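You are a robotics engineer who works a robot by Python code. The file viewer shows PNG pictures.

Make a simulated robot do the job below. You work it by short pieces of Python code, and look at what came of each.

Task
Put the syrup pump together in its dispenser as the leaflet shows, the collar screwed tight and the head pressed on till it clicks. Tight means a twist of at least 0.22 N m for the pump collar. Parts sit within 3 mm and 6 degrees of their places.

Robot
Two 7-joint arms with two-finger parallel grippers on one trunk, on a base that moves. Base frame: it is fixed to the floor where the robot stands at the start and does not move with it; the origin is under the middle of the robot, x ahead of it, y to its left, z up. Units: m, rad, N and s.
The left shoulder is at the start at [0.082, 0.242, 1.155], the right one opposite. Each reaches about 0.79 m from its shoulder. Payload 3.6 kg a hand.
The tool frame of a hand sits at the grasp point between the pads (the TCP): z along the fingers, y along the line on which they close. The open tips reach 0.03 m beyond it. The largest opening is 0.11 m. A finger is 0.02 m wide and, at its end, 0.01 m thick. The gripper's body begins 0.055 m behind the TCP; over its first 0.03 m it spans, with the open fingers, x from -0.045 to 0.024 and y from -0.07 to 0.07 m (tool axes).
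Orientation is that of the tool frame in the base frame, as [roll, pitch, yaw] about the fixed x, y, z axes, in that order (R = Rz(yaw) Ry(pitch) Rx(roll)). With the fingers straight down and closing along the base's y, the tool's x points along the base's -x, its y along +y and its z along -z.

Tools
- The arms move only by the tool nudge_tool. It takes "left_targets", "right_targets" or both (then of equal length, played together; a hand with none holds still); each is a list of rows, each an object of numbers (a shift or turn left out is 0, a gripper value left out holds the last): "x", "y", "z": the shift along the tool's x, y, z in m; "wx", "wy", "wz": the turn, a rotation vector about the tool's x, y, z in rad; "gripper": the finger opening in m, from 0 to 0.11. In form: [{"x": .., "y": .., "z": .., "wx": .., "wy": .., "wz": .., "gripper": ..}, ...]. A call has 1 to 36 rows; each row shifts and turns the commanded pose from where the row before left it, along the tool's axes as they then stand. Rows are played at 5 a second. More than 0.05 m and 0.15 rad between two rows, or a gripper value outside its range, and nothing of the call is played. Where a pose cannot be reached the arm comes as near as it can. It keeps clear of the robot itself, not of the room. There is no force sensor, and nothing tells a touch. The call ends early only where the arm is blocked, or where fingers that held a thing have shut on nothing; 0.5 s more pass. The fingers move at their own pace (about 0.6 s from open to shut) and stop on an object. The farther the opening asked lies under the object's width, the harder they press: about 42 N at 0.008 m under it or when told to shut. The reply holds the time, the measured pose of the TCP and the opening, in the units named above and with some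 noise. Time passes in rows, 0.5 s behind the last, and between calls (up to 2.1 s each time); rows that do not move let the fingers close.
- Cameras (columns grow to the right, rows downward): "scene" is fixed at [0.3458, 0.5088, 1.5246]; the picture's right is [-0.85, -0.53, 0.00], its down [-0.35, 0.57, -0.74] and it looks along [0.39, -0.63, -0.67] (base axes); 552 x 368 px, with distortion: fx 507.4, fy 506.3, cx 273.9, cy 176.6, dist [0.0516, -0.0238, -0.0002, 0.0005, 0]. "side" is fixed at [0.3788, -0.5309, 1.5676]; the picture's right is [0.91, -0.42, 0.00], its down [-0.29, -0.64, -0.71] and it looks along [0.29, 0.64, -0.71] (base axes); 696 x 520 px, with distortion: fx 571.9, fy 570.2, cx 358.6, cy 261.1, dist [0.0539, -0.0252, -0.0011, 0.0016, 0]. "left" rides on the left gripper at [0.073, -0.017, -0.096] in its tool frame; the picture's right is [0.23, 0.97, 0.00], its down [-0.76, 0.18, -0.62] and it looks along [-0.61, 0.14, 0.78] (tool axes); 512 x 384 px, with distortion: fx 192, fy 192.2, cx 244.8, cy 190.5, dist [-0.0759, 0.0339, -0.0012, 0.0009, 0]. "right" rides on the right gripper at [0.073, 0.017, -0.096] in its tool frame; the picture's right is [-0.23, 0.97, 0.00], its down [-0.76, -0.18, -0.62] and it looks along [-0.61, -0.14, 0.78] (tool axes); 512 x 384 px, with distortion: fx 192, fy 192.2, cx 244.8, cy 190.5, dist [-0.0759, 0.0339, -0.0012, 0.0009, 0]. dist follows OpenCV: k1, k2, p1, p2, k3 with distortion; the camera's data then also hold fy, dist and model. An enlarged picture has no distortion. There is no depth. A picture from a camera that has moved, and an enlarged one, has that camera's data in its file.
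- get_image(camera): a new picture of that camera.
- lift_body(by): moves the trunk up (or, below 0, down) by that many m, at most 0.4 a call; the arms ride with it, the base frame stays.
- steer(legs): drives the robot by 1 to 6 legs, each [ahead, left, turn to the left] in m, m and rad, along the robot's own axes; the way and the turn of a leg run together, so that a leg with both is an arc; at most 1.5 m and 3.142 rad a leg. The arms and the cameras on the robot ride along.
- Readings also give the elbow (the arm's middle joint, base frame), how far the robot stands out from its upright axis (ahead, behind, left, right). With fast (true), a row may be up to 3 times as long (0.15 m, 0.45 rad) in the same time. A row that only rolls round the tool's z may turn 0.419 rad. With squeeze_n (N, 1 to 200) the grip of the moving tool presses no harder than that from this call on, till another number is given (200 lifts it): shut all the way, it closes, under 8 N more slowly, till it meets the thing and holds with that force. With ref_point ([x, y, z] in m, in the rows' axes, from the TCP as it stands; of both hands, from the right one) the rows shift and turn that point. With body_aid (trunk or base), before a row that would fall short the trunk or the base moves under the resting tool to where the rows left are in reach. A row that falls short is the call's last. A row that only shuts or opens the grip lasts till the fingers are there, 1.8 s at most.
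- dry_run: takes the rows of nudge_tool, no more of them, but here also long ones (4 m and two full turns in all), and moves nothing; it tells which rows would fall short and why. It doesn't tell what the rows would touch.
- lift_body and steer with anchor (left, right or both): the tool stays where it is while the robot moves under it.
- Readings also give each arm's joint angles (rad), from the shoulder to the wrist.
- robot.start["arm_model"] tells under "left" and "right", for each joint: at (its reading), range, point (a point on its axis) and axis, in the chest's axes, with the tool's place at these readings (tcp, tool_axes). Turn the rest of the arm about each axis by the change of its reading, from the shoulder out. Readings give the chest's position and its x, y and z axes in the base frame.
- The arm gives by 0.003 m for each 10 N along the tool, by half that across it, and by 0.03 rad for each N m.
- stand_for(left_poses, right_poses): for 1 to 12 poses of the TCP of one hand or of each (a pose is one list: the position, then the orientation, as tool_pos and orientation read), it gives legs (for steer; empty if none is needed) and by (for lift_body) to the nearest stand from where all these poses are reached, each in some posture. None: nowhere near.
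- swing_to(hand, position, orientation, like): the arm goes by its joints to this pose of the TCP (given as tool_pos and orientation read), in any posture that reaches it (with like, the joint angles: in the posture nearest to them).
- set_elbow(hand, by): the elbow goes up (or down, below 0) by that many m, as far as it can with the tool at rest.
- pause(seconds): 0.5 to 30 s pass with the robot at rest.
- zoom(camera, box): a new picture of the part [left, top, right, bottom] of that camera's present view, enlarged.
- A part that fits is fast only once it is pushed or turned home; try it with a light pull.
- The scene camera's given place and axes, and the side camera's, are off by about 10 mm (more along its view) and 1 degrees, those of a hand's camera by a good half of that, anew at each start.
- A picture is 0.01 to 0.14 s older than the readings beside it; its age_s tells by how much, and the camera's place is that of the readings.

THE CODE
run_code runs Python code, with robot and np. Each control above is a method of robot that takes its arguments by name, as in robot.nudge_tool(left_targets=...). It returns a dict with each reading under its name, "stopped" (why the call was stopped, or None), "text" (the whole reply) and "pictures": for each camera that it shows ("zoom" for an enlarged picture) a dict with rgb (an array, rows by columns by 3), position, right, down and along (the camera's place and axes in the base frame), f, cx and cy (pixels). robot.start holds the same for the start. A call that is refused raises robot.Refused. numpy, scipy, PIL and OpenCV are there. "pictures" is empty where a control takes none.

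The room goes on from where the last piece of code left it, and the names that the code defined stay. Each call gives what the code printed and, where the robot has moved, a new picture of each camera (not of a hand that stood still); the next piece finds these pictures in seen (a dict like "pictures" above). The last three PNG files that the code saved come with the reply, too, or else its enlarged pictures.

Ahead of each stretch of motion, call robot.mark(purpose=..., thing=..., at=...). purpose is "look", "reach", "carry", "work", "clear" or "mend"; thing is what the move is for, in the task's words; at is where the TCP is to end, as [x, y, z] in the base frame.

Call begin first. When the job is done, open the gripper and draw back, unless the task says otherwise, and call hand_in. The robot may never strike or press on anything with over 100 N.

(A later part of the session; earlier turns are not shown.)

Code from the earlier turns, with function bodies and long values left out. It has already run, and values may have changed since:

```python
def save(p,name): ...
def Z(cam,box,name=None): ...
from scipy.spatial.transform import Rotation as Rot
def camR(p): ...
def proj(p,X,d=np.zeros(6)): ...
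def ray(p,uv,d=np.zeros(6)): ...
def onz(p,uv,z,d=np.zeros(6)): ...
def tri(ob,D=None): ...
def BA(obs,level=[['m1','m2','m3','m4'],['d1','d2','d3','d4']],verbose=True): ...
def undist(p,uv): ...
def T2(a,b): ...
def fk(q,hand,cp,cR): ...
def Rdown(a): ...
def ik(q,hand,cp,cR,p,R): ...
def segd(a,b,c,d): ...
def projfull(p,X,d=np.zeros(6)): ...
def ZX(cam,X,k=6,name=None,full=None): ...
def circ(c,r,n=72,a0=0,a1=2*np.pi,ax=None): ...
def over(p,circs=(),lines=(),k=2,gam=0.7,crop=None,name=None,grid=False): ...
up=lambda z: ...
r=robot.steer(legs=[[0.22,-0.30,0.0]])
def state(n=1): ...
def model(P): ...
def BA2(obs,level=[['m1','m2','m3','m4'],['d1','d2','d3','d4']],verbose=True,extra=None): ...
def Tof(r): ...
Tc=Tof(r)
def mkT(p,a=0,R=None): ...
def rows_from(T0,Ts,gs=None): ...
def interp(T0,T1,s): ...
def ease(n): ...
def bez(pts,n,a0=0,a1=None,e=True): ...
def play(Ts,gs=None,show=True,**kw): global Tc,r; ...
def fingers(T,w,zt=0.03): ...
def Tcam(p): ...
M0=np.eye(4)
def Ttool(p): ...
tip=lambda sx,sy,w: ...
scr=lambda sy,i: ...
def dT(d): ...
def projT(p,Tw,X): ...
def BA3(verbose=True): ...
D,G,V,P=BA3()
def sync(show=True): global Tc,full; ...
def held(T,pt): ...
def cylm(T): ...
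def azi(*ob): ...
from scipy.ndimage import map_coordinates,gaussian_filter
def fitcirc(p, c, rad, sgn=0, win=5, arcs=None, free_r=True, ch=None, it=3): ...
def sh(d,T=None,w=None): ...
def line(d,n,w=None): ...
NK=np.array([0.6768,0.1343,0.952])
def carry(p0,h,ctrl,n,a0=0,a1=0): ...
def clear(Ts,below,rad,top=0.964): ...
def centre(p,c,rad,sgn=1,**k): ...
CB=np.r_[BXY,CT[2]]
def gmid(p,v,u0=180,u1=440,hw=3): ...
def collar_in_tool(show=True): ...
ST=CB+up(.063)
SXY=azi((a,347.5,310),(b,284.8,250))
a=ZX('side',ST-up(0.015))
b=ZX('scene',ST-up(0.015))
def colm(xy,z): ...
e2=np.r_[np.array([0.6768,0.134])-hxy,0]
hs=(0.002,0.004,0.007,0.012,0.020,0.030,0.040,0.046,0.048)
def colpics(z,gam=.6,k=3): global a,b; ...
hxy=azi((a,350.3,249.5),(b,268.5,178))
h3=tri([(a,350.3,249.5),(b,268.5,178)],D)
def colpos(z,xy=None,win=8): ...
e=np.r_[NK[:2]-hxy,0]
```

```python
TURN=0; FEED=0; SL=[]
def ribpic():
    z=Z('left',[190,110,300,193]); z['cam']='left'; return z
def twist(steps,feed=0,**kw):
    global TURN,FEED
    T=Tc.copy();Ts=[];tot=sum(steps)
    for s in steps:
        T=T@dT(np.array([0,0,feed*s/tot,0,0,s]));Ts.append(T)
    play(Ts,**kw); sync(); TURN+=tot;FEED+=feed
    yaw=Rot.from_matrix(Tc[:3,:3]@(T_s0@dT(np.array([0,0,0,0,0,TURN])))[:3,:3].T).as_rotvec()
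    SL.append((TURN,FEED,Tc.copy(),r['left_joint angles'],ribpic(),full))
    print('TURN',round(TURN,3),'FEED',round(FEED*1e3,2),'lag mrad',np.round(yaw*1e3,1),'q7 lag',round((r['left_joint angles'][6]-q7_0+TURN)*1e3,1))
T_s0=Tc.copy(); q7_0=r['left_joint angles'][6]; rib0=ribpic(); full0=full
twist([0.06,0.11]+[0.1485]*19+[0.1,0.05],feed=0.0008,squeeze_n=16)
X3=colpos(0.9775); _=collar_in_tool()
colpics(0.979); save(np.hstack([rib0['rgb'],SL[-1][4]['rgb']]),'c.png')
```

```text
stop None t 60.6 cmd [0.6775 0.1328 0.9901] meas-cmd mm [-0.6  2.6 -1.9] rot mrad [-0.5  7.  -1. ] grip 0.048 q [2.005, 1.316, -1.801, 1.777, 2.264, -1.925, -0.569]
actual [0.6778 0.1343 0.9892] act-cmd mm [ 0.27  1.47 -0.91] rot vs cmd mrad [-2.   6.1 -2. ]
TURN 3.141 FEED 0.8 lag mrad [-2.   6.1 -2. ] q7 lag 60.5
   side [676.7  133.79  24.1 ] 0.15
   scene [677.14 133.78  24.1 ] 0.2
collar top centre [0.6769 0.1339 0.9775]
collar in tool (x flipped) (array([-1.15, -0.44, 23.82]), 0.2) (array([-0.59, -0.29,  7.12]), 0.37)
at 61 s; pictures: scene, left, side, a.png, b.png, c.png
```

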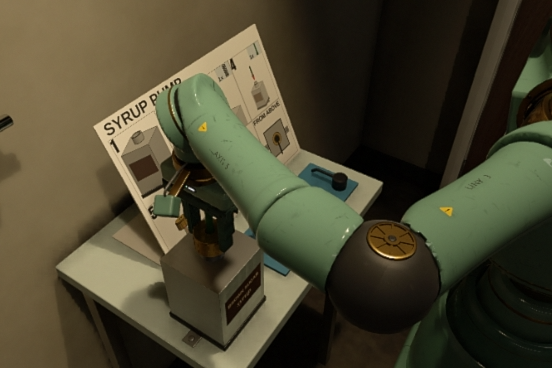

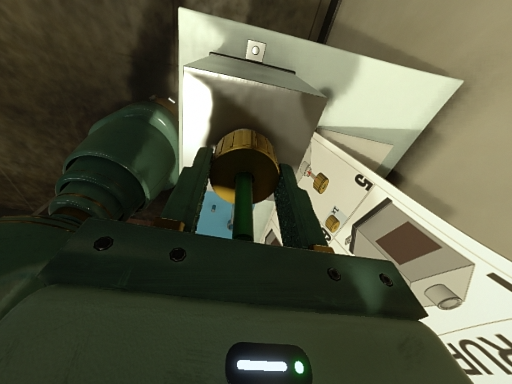

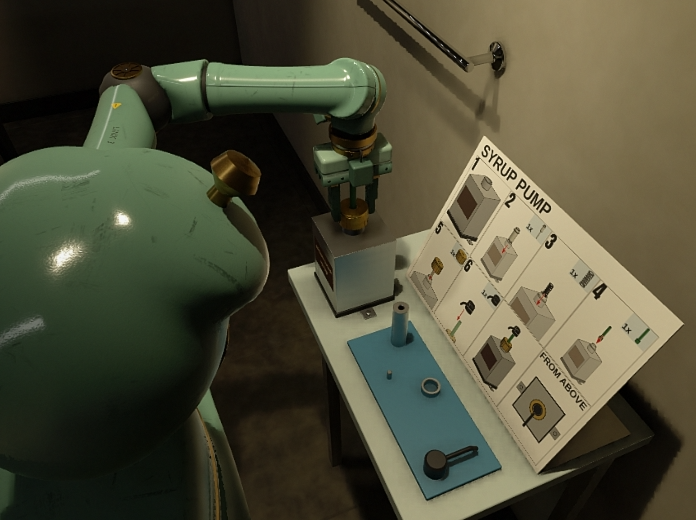

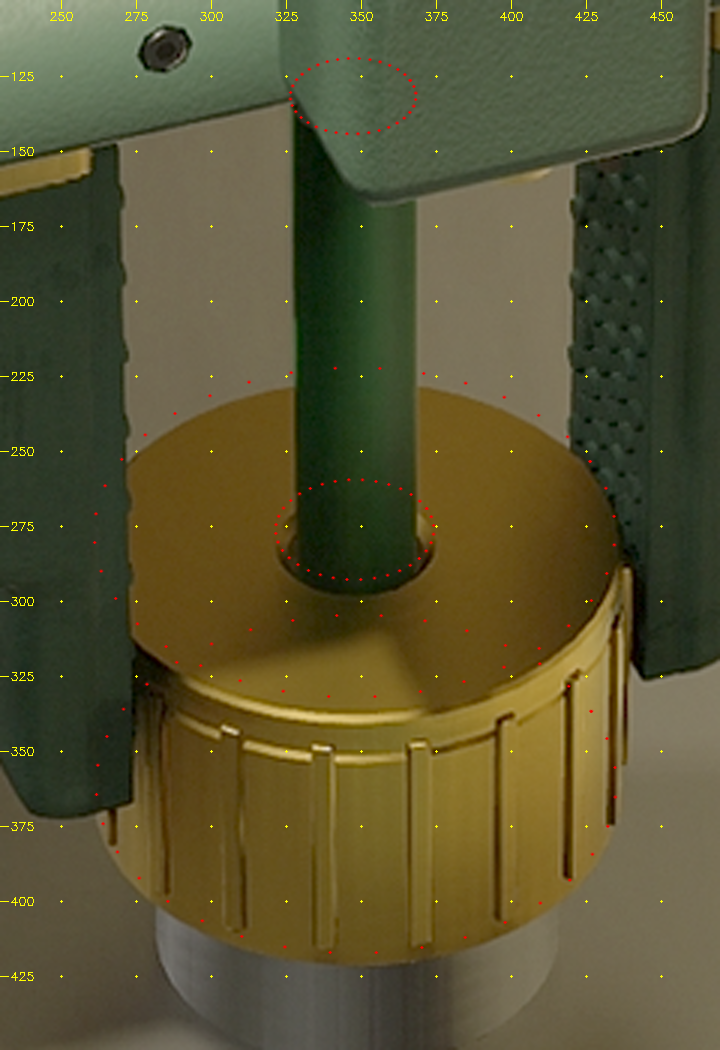

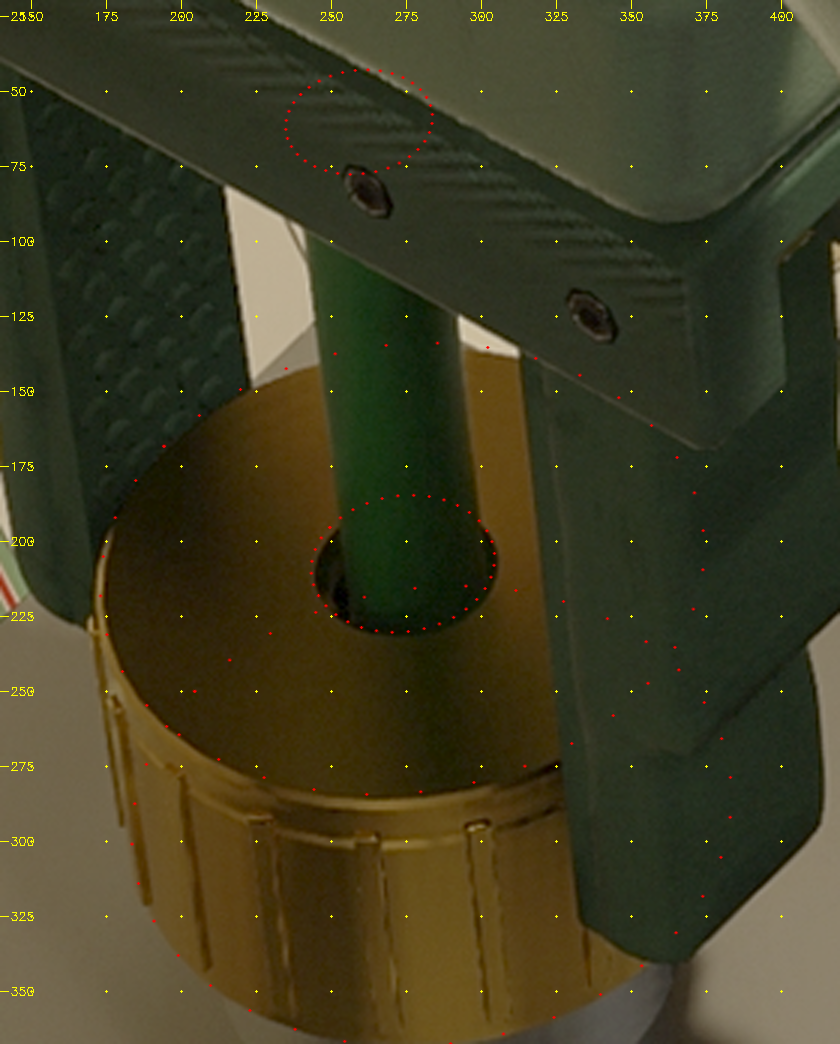

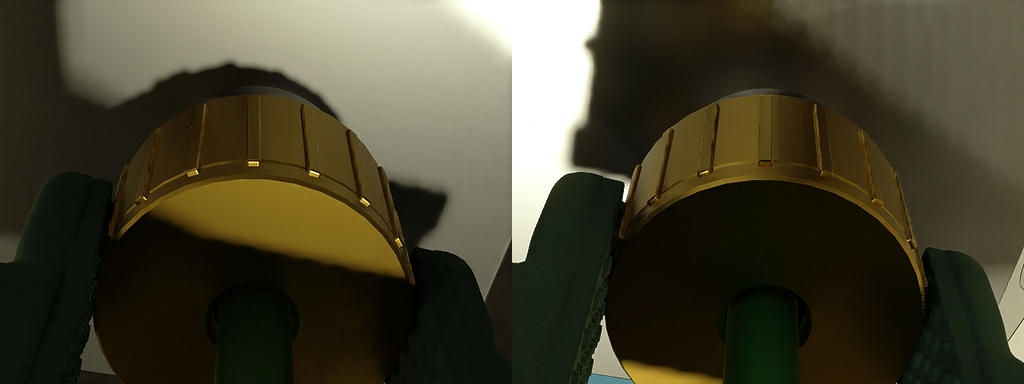

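```python
print([l for l in r['text'].split('\n') if 'allow' in l])
twist([0.12,0.26,0.32,0.32,0.32,0.32,0.3,0.22,0.1],squeeze_n=12)
print([l for l in r['text'].split('\n') if 'allow' in l])
X4=colpos(0.9764)
colpics(0.9764,k=2); save(np.hstack([SL[-2][4]['rgb'],SL[-1][4]['rgb']]),'c.png')
```

```text
["left joints allow a turn about the tool's z of: [2.443, -3.665]"]
stop None t 62.7 cmd [0.6778 0.1343 0.9892] meas-cmd mm [-0.3 -0.7 -2. ] rot mrad [ 3.3 -3.9  4. ] grip 0.0481 q [1.833, 1.323, -1.599, 1.784, 2.253, -1.983, -2.81]
actual [0.6782 0.1338 0.9884] act-cmd mm [ 0.38 -0.56 -0.83] rot vs cmd mrad [ 6.1 -2.   3.8]
TURN 5.421 FEED 0.8 lag mrad [4.1 4.1 1.9] q7 lag 99.5
["left joints allow a turn about the tool's z of: [0.175, -5.934]"]
   side [676.63 133.84  24.1 ] 0.2
   scene [677.15 133.77  24.1 ] 0.21
collar top centre [0.6768 0.1339 0.9765]
at 63 s; pictures: scene, left, side, a.png, b.png, c.png
```

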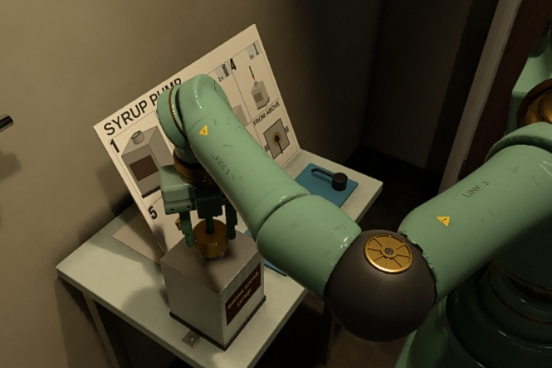

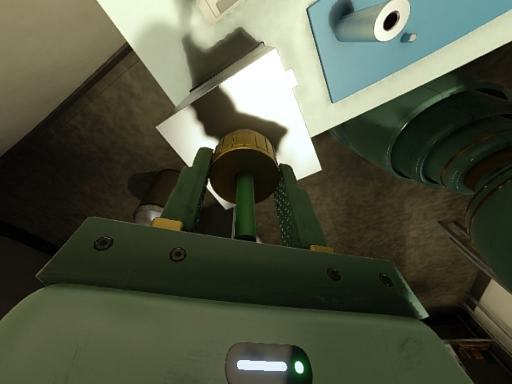

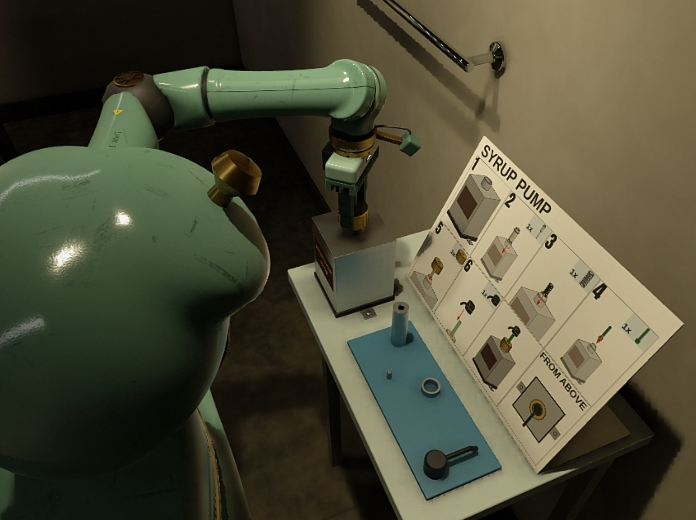

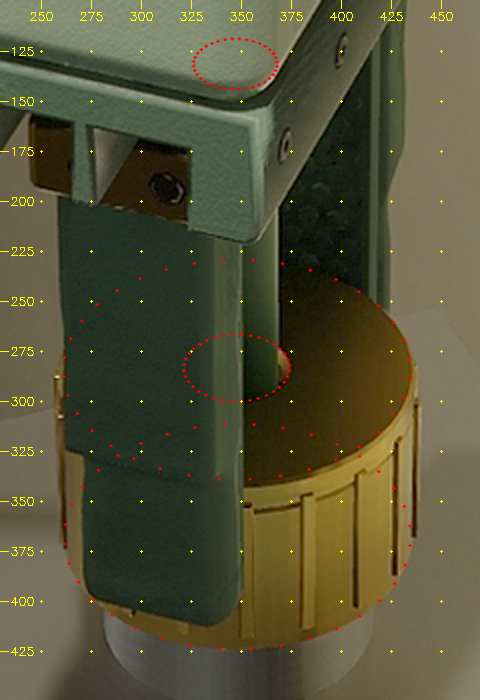

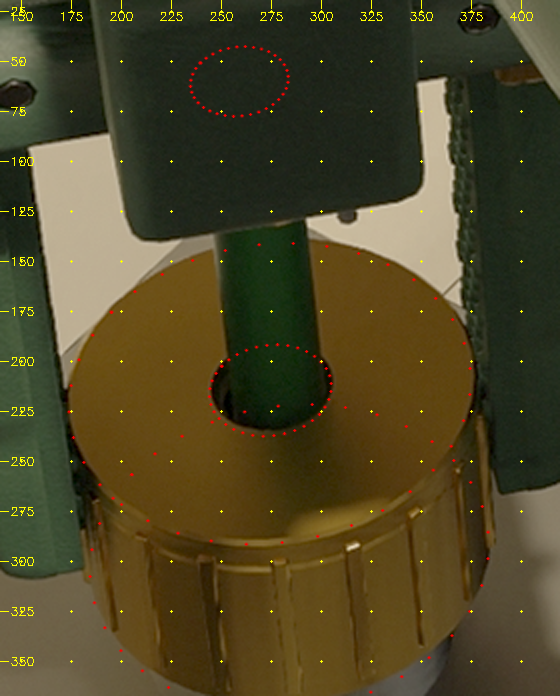

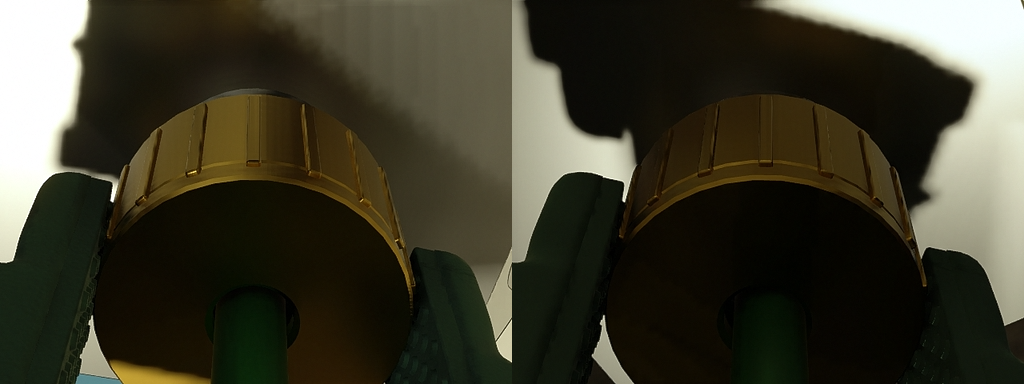

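```python
def rewind(total,n=15):
    global TURN,FEED,T_s0,q7_0,rib0
    w=np.minimum(np.minimum(np.arange(1,n+1),np.arange(n,0,-1))/2.2,1); w=w/w.sum()*total; assert w.max()<0.415,w
    Ts=[Tc.copy()];T=Tc.copy()
    for s in w: T=T@dT(np.array([0,0,0,0,0,-s]));Ts.append(T)
    play(Ts,[0.062]+[None]*n); sync()
rewind(5.2)
X5=colpos(0.9764); c,_=collar_in_tool(); save(c,'c.png')
```

```text
stop None t 66.6 cmd [0.6782 0.1338 0.9884] meas-cmd mm [-2.8 -0.2 -2.2] rot mrad [-7.   2.9 -1.7] grip 0.0627 q [2.246, 1.29, -2.101, 1.778, 2.264, -1.813, 2.292]
actual [0.6778 0.1343 0.987 ] act-cmd mm [-0.39  0.53 -1.36] rot vs cmd mrad [-3.1  3.1 -2. ]
   side [676.72 133.82  24.1 ] 0.11
   scene [677.21 133.77  24.1 ] 0.3
collar top centre [0.6769 0.1339 0.9765]
collar in tool (x flipped) (array([-0.2 , -0.77, 23.76]), 0.21) (array([-0.2 , -0.66,  7.19]), 0.1)
at 67 s; pictures: scene, left, side, c.png
```

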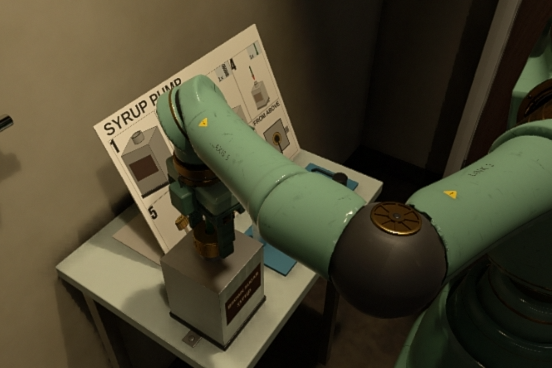

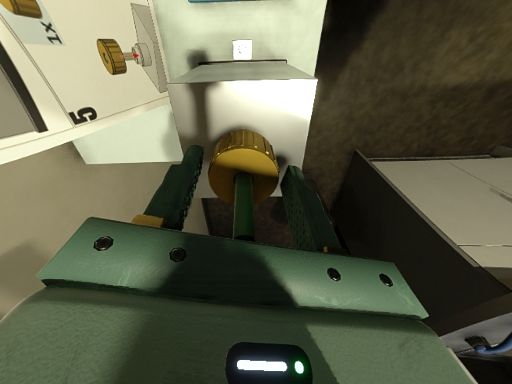

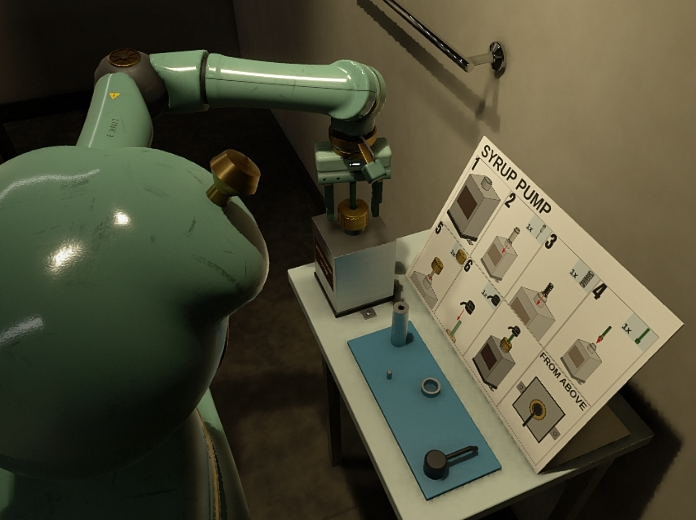

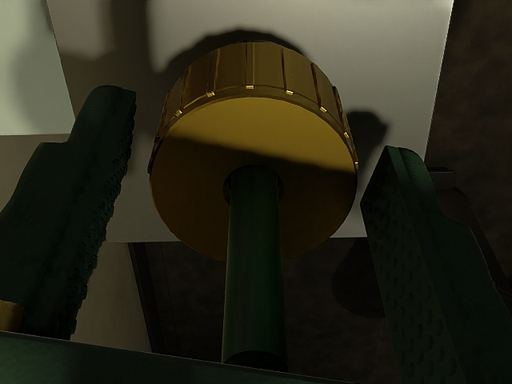

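```python
def ribphase(p,c3,a0,a1,z0,z1):
    an=np.radians(np.arange(a0,a1,0.1)); im=np.log(gaussian_filter(p['rgb'][...,:2].astype(float).mean(2),0.7)+6); pr=0
    for z in np.linspace(z0,z1,25):
        U=projfull(p,np.c_[c3[0]+.0246*np.cos(an),c3[1]+.0246*np.sin(an),0*an+c3[2]-z],D[p['cam']]); pr=pr+map_coordinates(im,[U[:,1],U[:,0]],order=1)
    g=np.abs(np.gradient(gaussian_filter(pr,2)-gaussian_filter(pr,15))); zc=np.sum(g*np.exp(18j*an))
    return np.degrees(np.angle(zc))/18,abs(zc)/g.sum()
def rib_in_hand(p=None):
    q=dict(p or ribpic()); Tq=mkT([0,0,0])@M0; q['position']=Tq[:3,3];q['right'],q['down'],q['along']=Tq[:3,:3].T
    return ribphase(q,[-0.0005,-0.0003,-0.011],143,243,0.007,0.024)
print(rib_in_hand(rib0),[rib_in_hand(s[4]) for s in SL])
def seg(steps,feed,**kw):
    global TURN,FEED
    T=Tc.copy();Ts=[]
    for i,s in enumerate(steps):
        T=T@dT(np.array([0,0,feed/2 if i in(0,len(steps)-1) else 0,0,0,s]));Ts.append(T)
    Tcmd=Ts[-1]; play(Ts,**kw); sync(); TURN+=sum(steps)
    SL.append((TURN,FEED,Tc.copy(),r['left_joint angles'],ribpic(),full))
play([Tc.copy()],[0.0],squeeze_n=12); sync()
rib1=ribpic(); ph0=rib_in_hand(rib1); print(ph0); zc=0.9765
for i in range(3):
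    seg([0.14,0.33,0.4,0.4,0.33,0.14],0.0008)
    ph=rib_in_hand(SL[-1][4]); sl=(ph[0]-ph0[0]+10)%20-10; X=colpos(zc-0.0005); print('slip deg',sl,ph,'dz',X[2]-zc,'TURN',TURN)
    dz=X[2]-zc; zc=X[2]
    if abs(sl)>1.2 or dz>-0.00055 or r['stopped']: break
colpics(zc,k=2); save(np.hstack([rib1['rgb'],SL[-1][4]['rgb']]),'c.png')
```

```text
(np.float64(-5.779900058892182), np.float64(0.6736687469673789)) [(np.float64(-8.376715874762247), np.float64(0.5779634653675338)), (np.float64(-6.870535380898798), np.float64(0.5858327611764478))]
stop None t 68.2 cmd [0.6778 0.1343 0.987 ] meas-cmd mm [-1.9 -0.9 -0.9] rot mrad [-4.1 -1.2  0.4] grip 0.0484 q [2.244, 1.29, -2.1, 1.778, 2.262, -1.813, 2.292]
actual [0.6783 0.1342 0.9869] act-cmd mm [ 0.56 -0.12 -0.11] rot vs cmd mrad [-0.2 -1.2 -0.6]
(np.float64(-4.195719893295169), np.float64(0.705527106414437))
stop None t 69.7 cmd [0.6783 0.1342 0.9861] meas-cmd mm [-0.   0.7 -0.9] rot mrad [-0.7  3.  -1.2] grip 0.0484 q [2.066, 1.311, -1.887, 1.78, 2.251, -1.883, 0.59]
actual [0.6778 0.1344 0.9859] act-cmd mm [-0.54  0.24 -0.24] rot vs cmd mrad [-0.7  0.2 -2. ]
   side [676.47 133.39  24.1 ] 0.15
   scene [676.85 133.98  24.1 ] 0.22
collar top centre [0.6768 0.1338 0.9757]
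slip deg -2.495697796967743 (np.float64(-6.691417690262912), np.float64(0.6034523719963458)) dz -0.0008152199267135174 TURN 7.1615
at 70 s; pictures: scene, left, side, a.png, b.png, c.png
```

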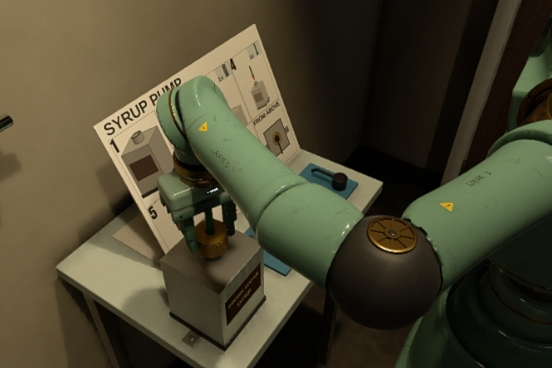

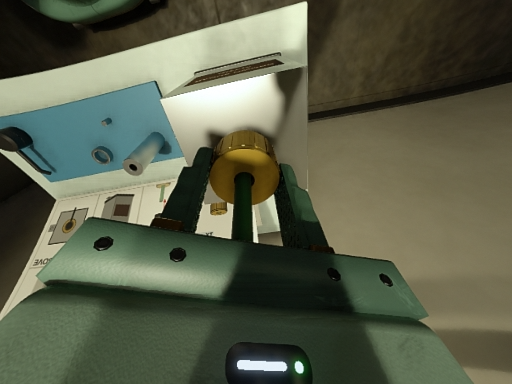

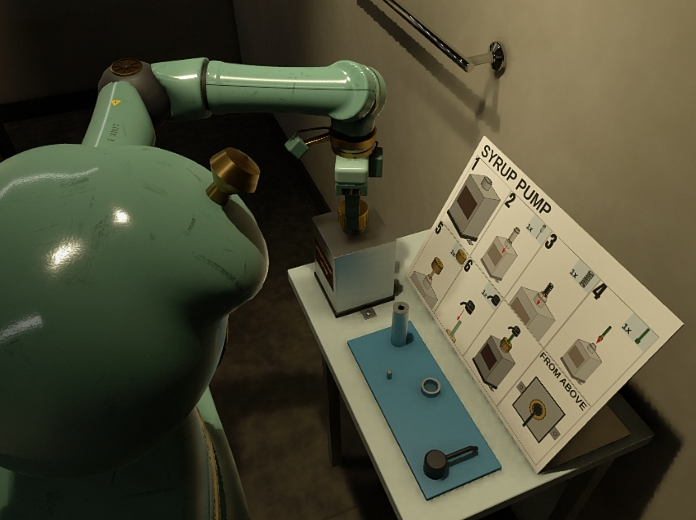

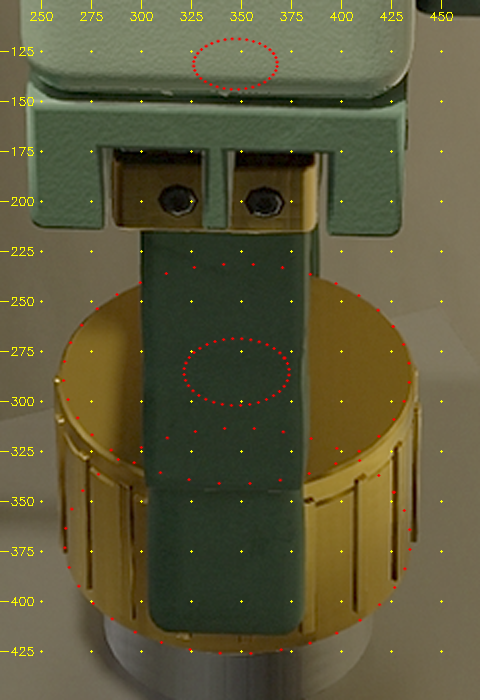

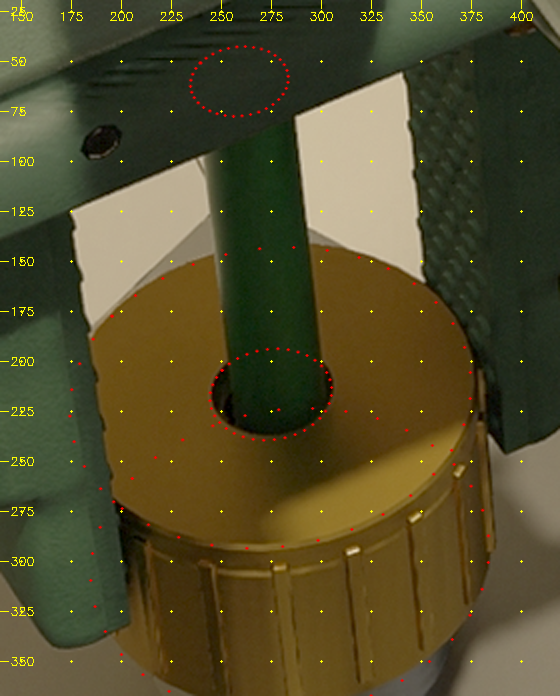

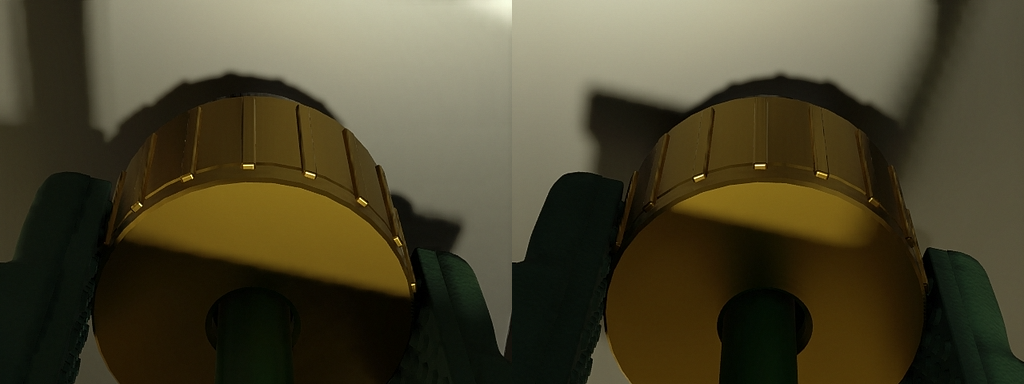

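```python
def ribs_show(ps,name='c.png'):
    save(np.vstack([over(p,crop=(100,80,430,230),k=3,gam=.5,grid=25) for p in ps]),name)
seg([0.14,0.33,0.4,0.4,0.33,0.14],0.0008)
X=colpos(zc-0.0005); print('dz',X[2]-zc,'TURN',TURN); zc=X[2]
ribs_show([rib1,SL[-1][4]])
```

```text
stop None t 71.3 cmd [0.6778 0.1344 0.9851] meas-cmd mm [-0.7 -0.1  0.7] rot mrad [-1.3  0.2  3.8] grip 0.0484 q [1.937, 1.319, -1.733, 1.778, 2.251, -1.932, -1.124]
actual [0.6775 0.1341 0.9855] act-cmd mm [-0.31 -0.34  0.44] rot vs cmd mrad [-4.5  1.1  2.9]
   side [676.5  133.39  24.1 ] 0.1
   scene [676.67 134.05  24.1 ] 0.38
collar top centre [0.6768 0.1338 0.9748]
dz -0.0008726563247765107 TURN 8.9015
at 71 s; pictures: scene, left, side, c.png
```

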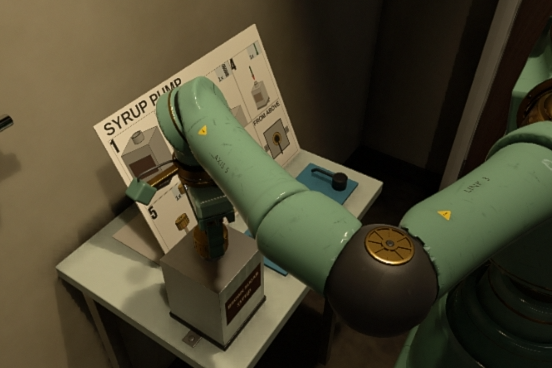

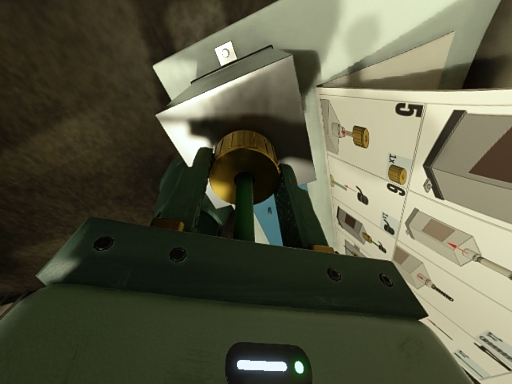

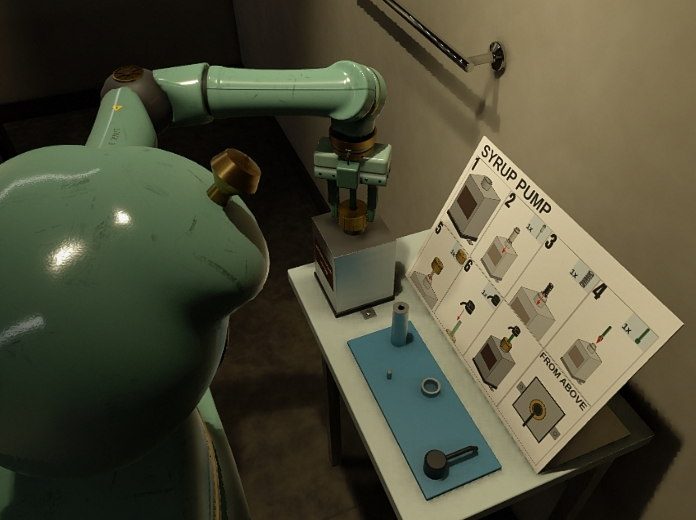

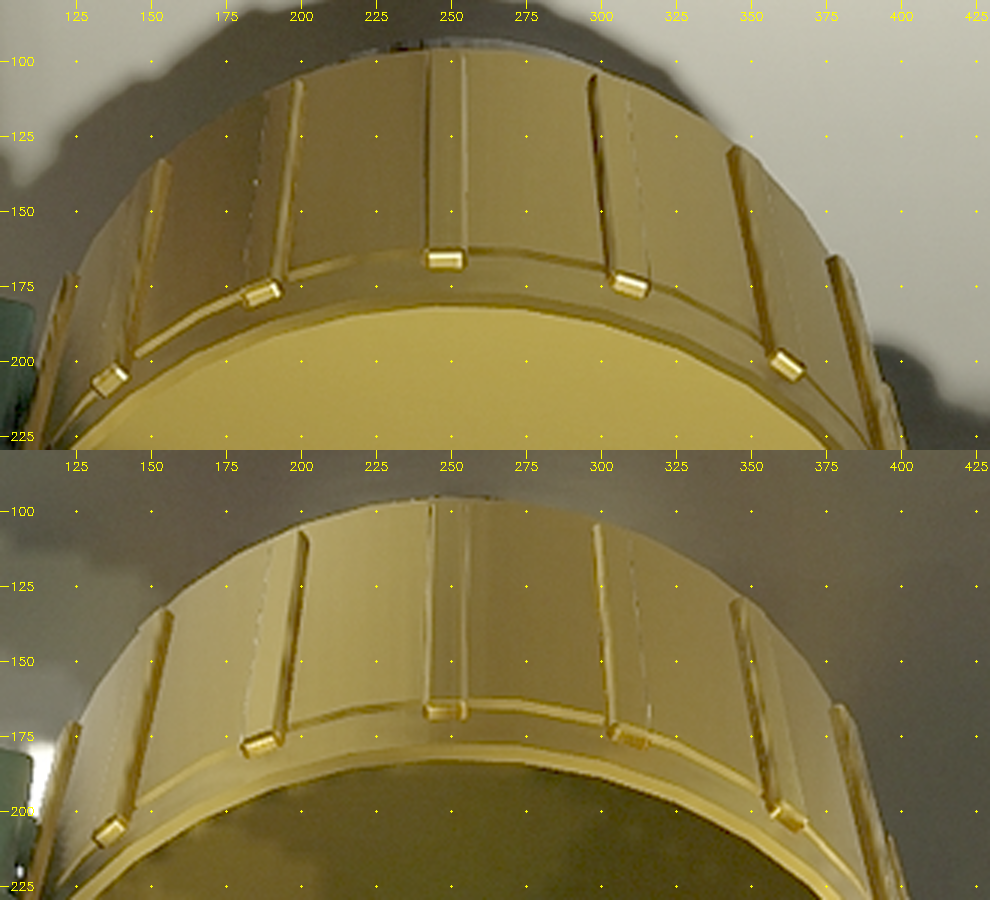

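```python
seg([0.14,0.33,0.4,0.4,0.33,0.14],0.0008)
X=colpos(zc-0.0005); print('dz',X[2]-zc,'TURN',TURN); zc=X[2]
ribs_show([rib1,SL[-1][4]])
```

```text
stop None t 72.8 cmd [0.6775 0.1341 0.9847] meas-cmd mm [ 0.   0.3 -0.6] rot mrad [ 2.1 -4.2 -4.1] grip 0.0484 q [1.772, 1.325, -1.541, 1.782, 2.241, -1.983, -2.838]
actual [0.6788 0.1346 0.9837] act-cmd mm [ 1.28  0.53 -1.06] rot vs cmd mrad [ 3.2 -3.4 -2.9]
   side [676.53 133.43  24.1 ] 0.15
   scene [676.9  134.01  24.1 ] 0.22
collar top centre [0.6769 0.1339 0.974 ]
dz -0.000811096482357776 TURN 10.6415
at 73 s; pictures: scene, left, side, c.png
```

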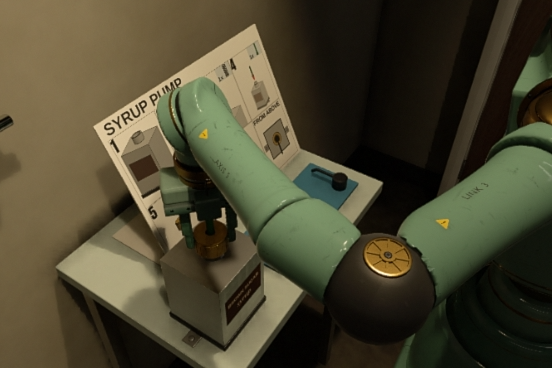

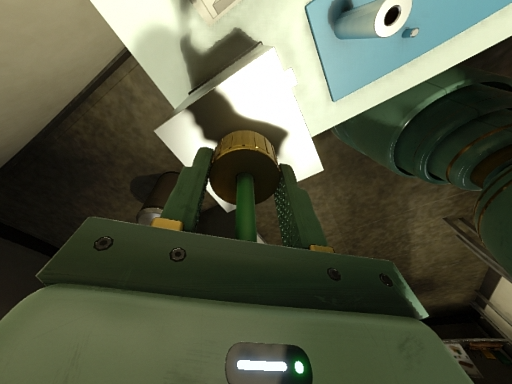

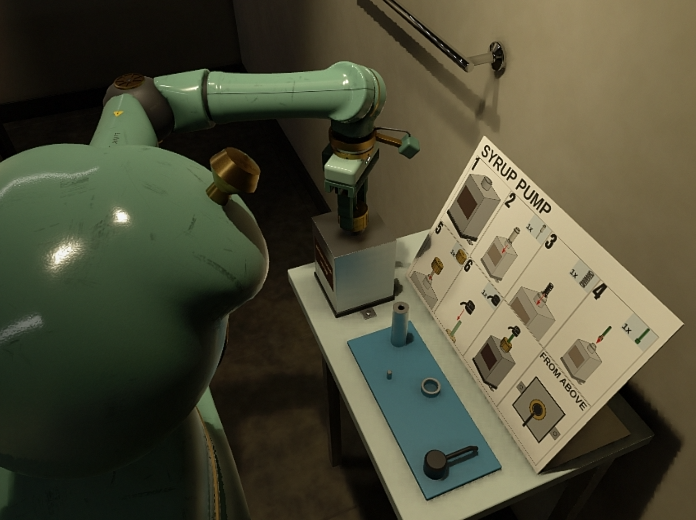

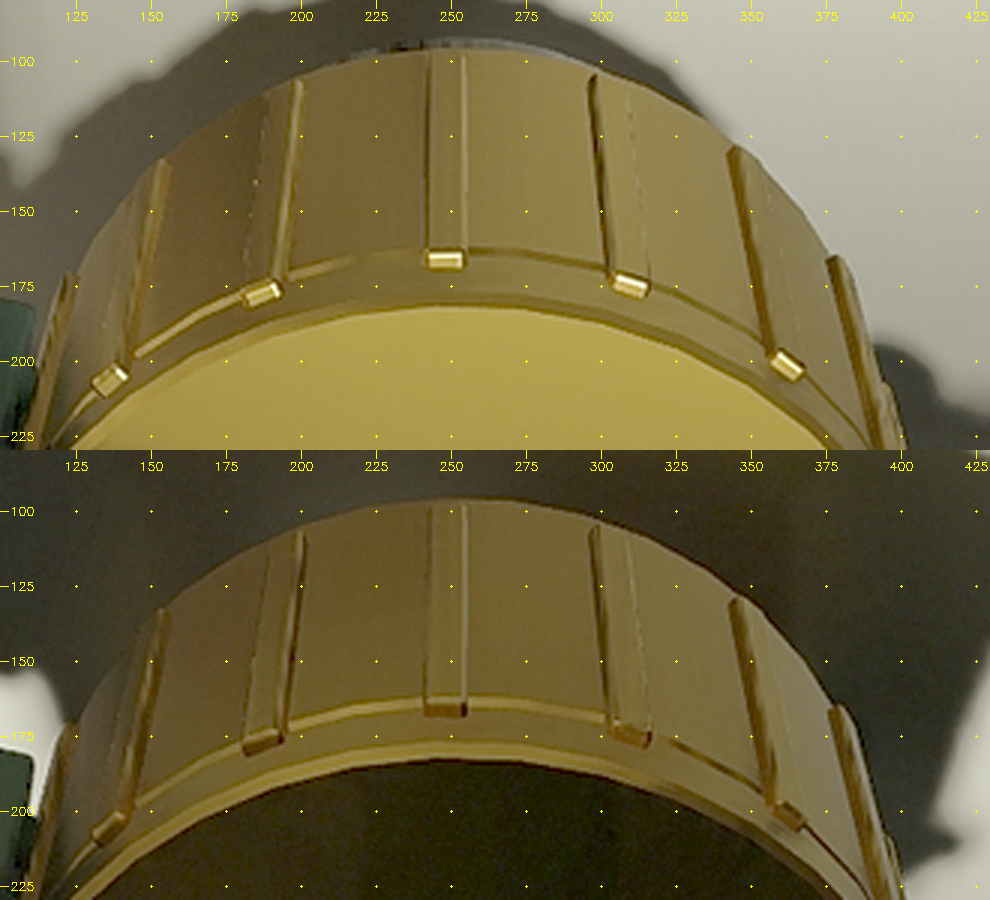

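```python
rewind(5.22)
play([Tc.copy()],[0.0],squeeze_n=12); sync()
rib2=ribpic()
seg([0.14,0.33,0.4,0.4,0.33,0.14],0.0008)
X=colpos(zc-0.0005); print('dz',X[2]-zc,'TURN',TURN); zc=X[2]
ribs_show([rib2,SL[-1][4]])
```

```text
stop None t 76.6 cmd [0.6788 0.1346 0.9837] meas-cmd mm [-1.8 -0.6  0.2] rot mrad [-1.   1.8  8. ] grip 0.0625 q [2.211, 1.297, -2.065, 1.782, 2.253, -1.815, 2.299]
actual [0.6782 0.1348 0.984 ] act-cmd mm [-0.53  0.24  0.28] rot vs cmd mrad [-1.6  1.8  6.5]
stop None t 78.0 cmd [0.6782 0.1348 0.984 ] meas-cmd mm [-1.5  0.4  1.1] rot mrad [1.2 2.  1.5] grip 0.0486 q [2.211, 1.295, -2.063, 1.778, 2.257, -1.82, 2.299]
actual [0.6773 0.1339 0.986 ] act-cmd mm [-0.94 -0.93  2.03] rot vs cmd mrad [ 1.8 -0.4 -0.2]
stop None t 79.6 cmd [0.6773 0.1339 0.9852] meas-cmd mm [-0.7  1.7 -0.8] rot mrad [ 3.   0.6 -6.5] grip 0.0486 q [2.066, 1.312, -1.89, 1.782, 2.246, -1.878, 0.588]
actual [0.6769 0.1342 0.9853] act-cmd mm [-0.38  0.35  0.14] rot vs cmd mrad [ 0.   0.7 -6.9]
   side [676.51 133.42  24.1 ] 0.19
   scene [676.84 133.97  24.1 ] 0.2
collar top centre [0.6768 0.1338 0.9732]
dz -0.0007970369239551633 TURN 12.3815
at 80 s; pictures: scene, left, side, c.png
```

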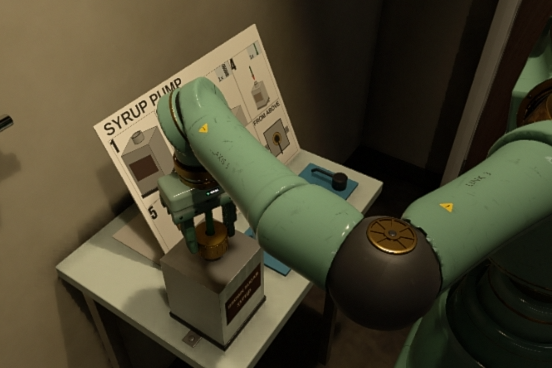

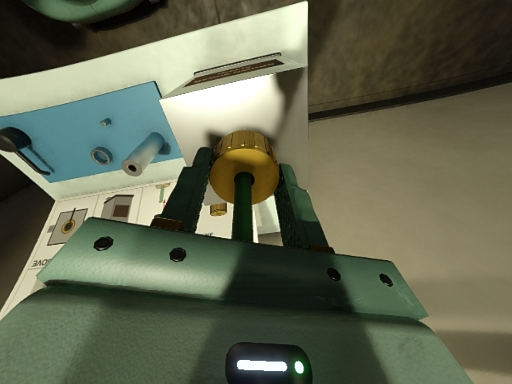

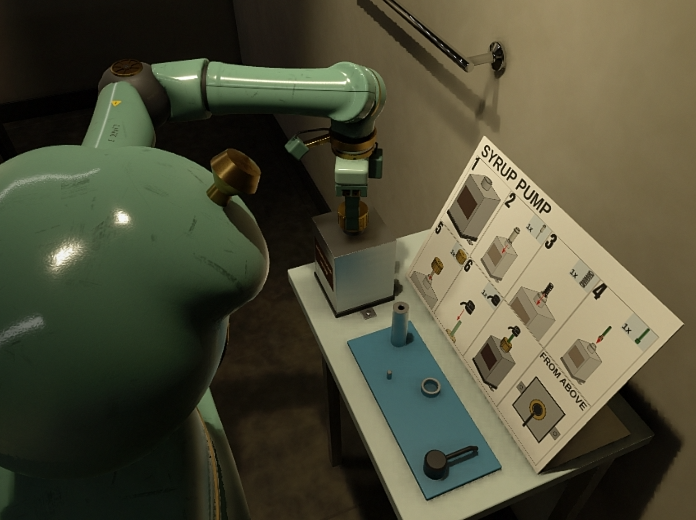

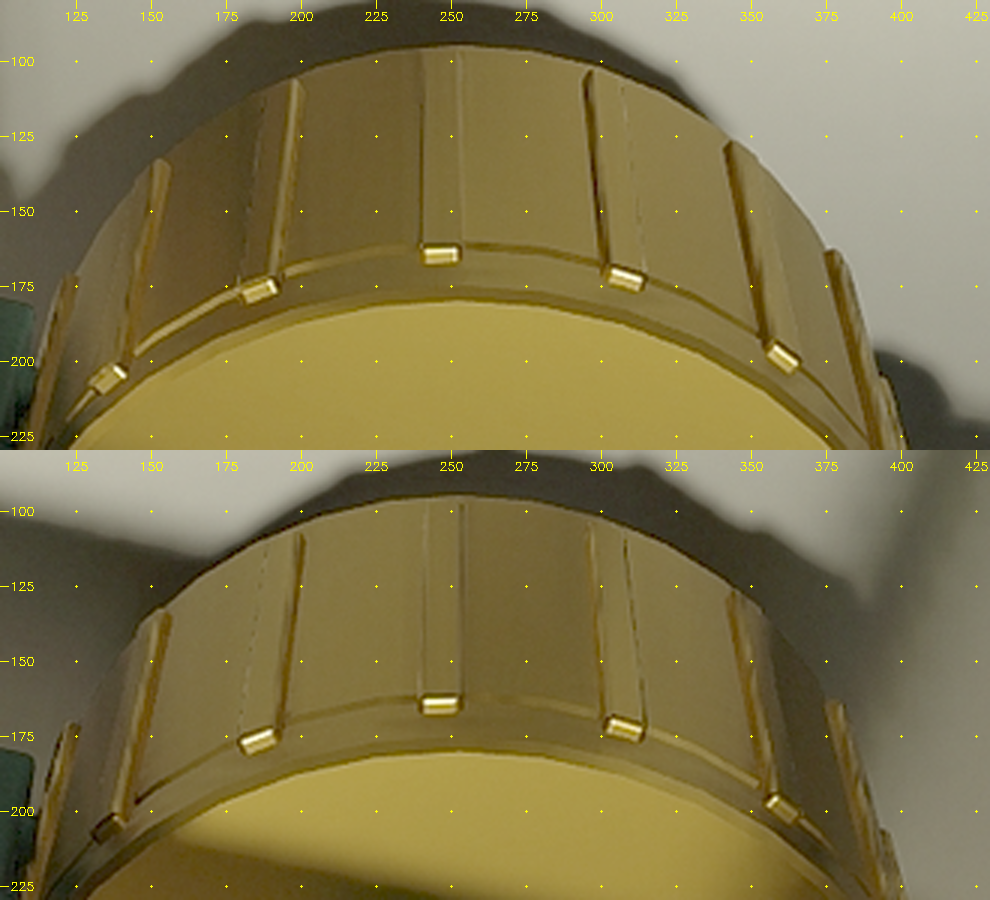

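```python
seg([0.14,0.25,0.28,0.28,0.28,0.24,0.17,0.10],0.0006)
X=colpos(zc-0.0005); print('dz',X[2]-zc,'TURN',TURN); zc=X[2]
ribs_show([rib2,SL[-1][4]])
```

```text
stop None t 81.5 cmd [0.6769 0.1342 0.9847] meas-cmd mm [ 1.4  0.5 -1.3] rot mrad [-0.4  1.8 -0.6] grip 0.0486 q [1.902, 1.319, -1.7, 1.777, 2.244, -1.936, -1.127]
actual [0.6776 0.1352 0.9834] act-cmd mm [ 0.7   0.94 -1.35] rot vs cmd mrad [-0.6  2.7 -1.5]
   side [676.5  133.38  24.1 ] 0.18
   scene [676.7  134.07  24.1 ] 0.31
collar top centre [0.6768 0.1338 0.9723]
dz -0.0008895770584685936 TURN 14.121500000000001
at 81 s; pictures: scene, left, side, c.png
```

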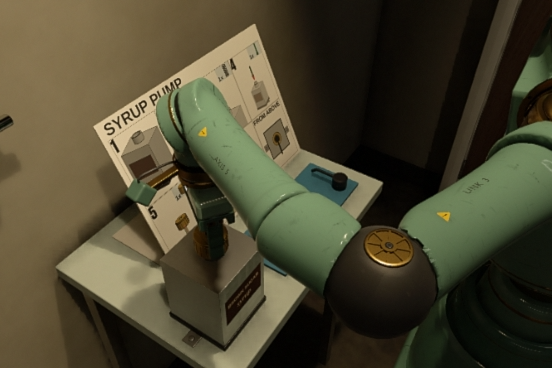

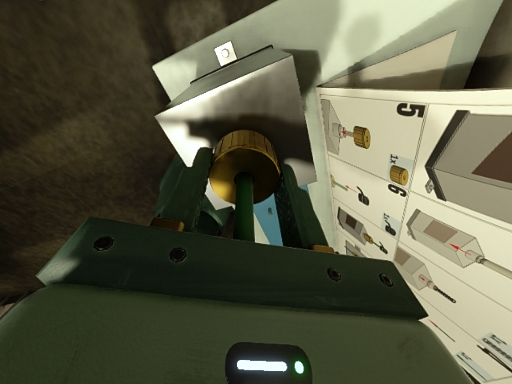

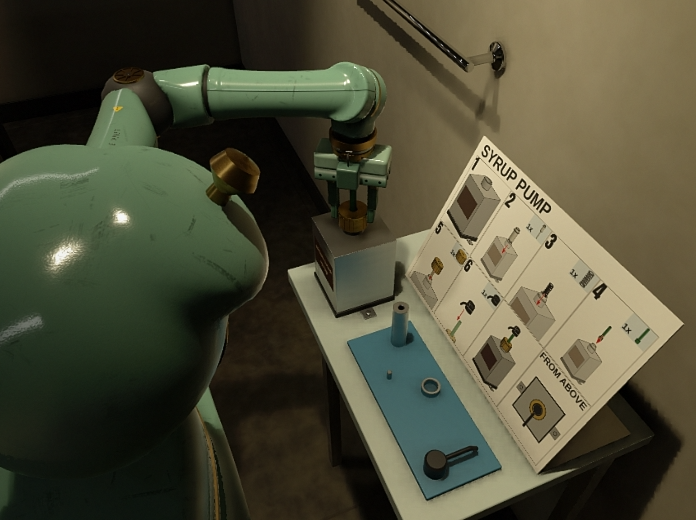

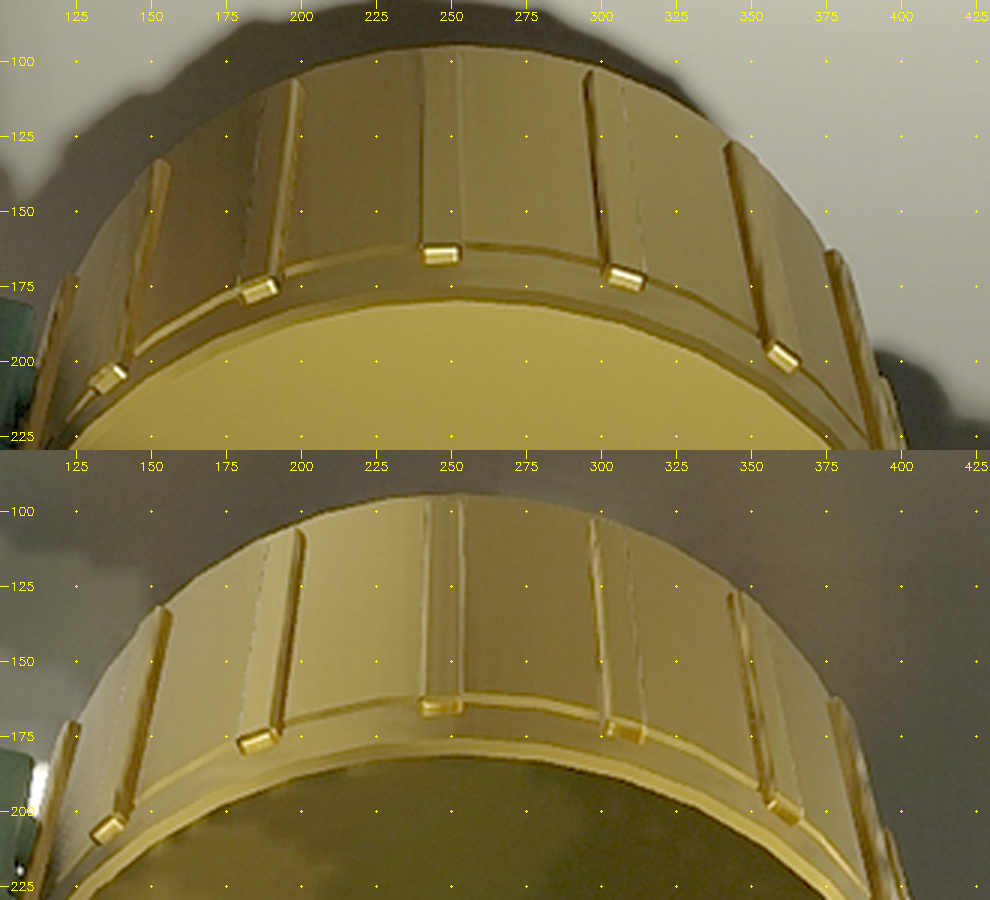

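```python
seg([0.14,0.25,0.28,0.28,0.28,0.24,0.17,0.10],0.0008)
X=colpos(zc-0.0005); print('dz',X[2]-zc,'TURN',TURN); zc=X[2]
ribs_show([rib2,SL[-1][4]])
```

```text
stop None t 83.4 cmd [0.6776 0.1352 0.9826] meas-cmd mm [ 0.2  0.1 -1.4] rot mrad [ 0.7 -5.6  3.9] grip 0.0486 q [1.803, 1.321, -1.583, 1.778, 2.238, -1.967, -2.843]
actual [0.6781 0.1352 0.9817] act-cmd mm [ 0.52  0.06 -0.92] rot vs cmd mrad [ 2.1 -4.4  2.4]
   side [676.57 133.44  24.1 ] 0.2
   scene [676.92 134.    24.1 ] 0.2
collar top centre [0.6769 0.1339 0.9715]
dz -0.0008022845257124045 TURN 15.861500000000001
at 83 s; pictures: scene, left, side, c.png
```

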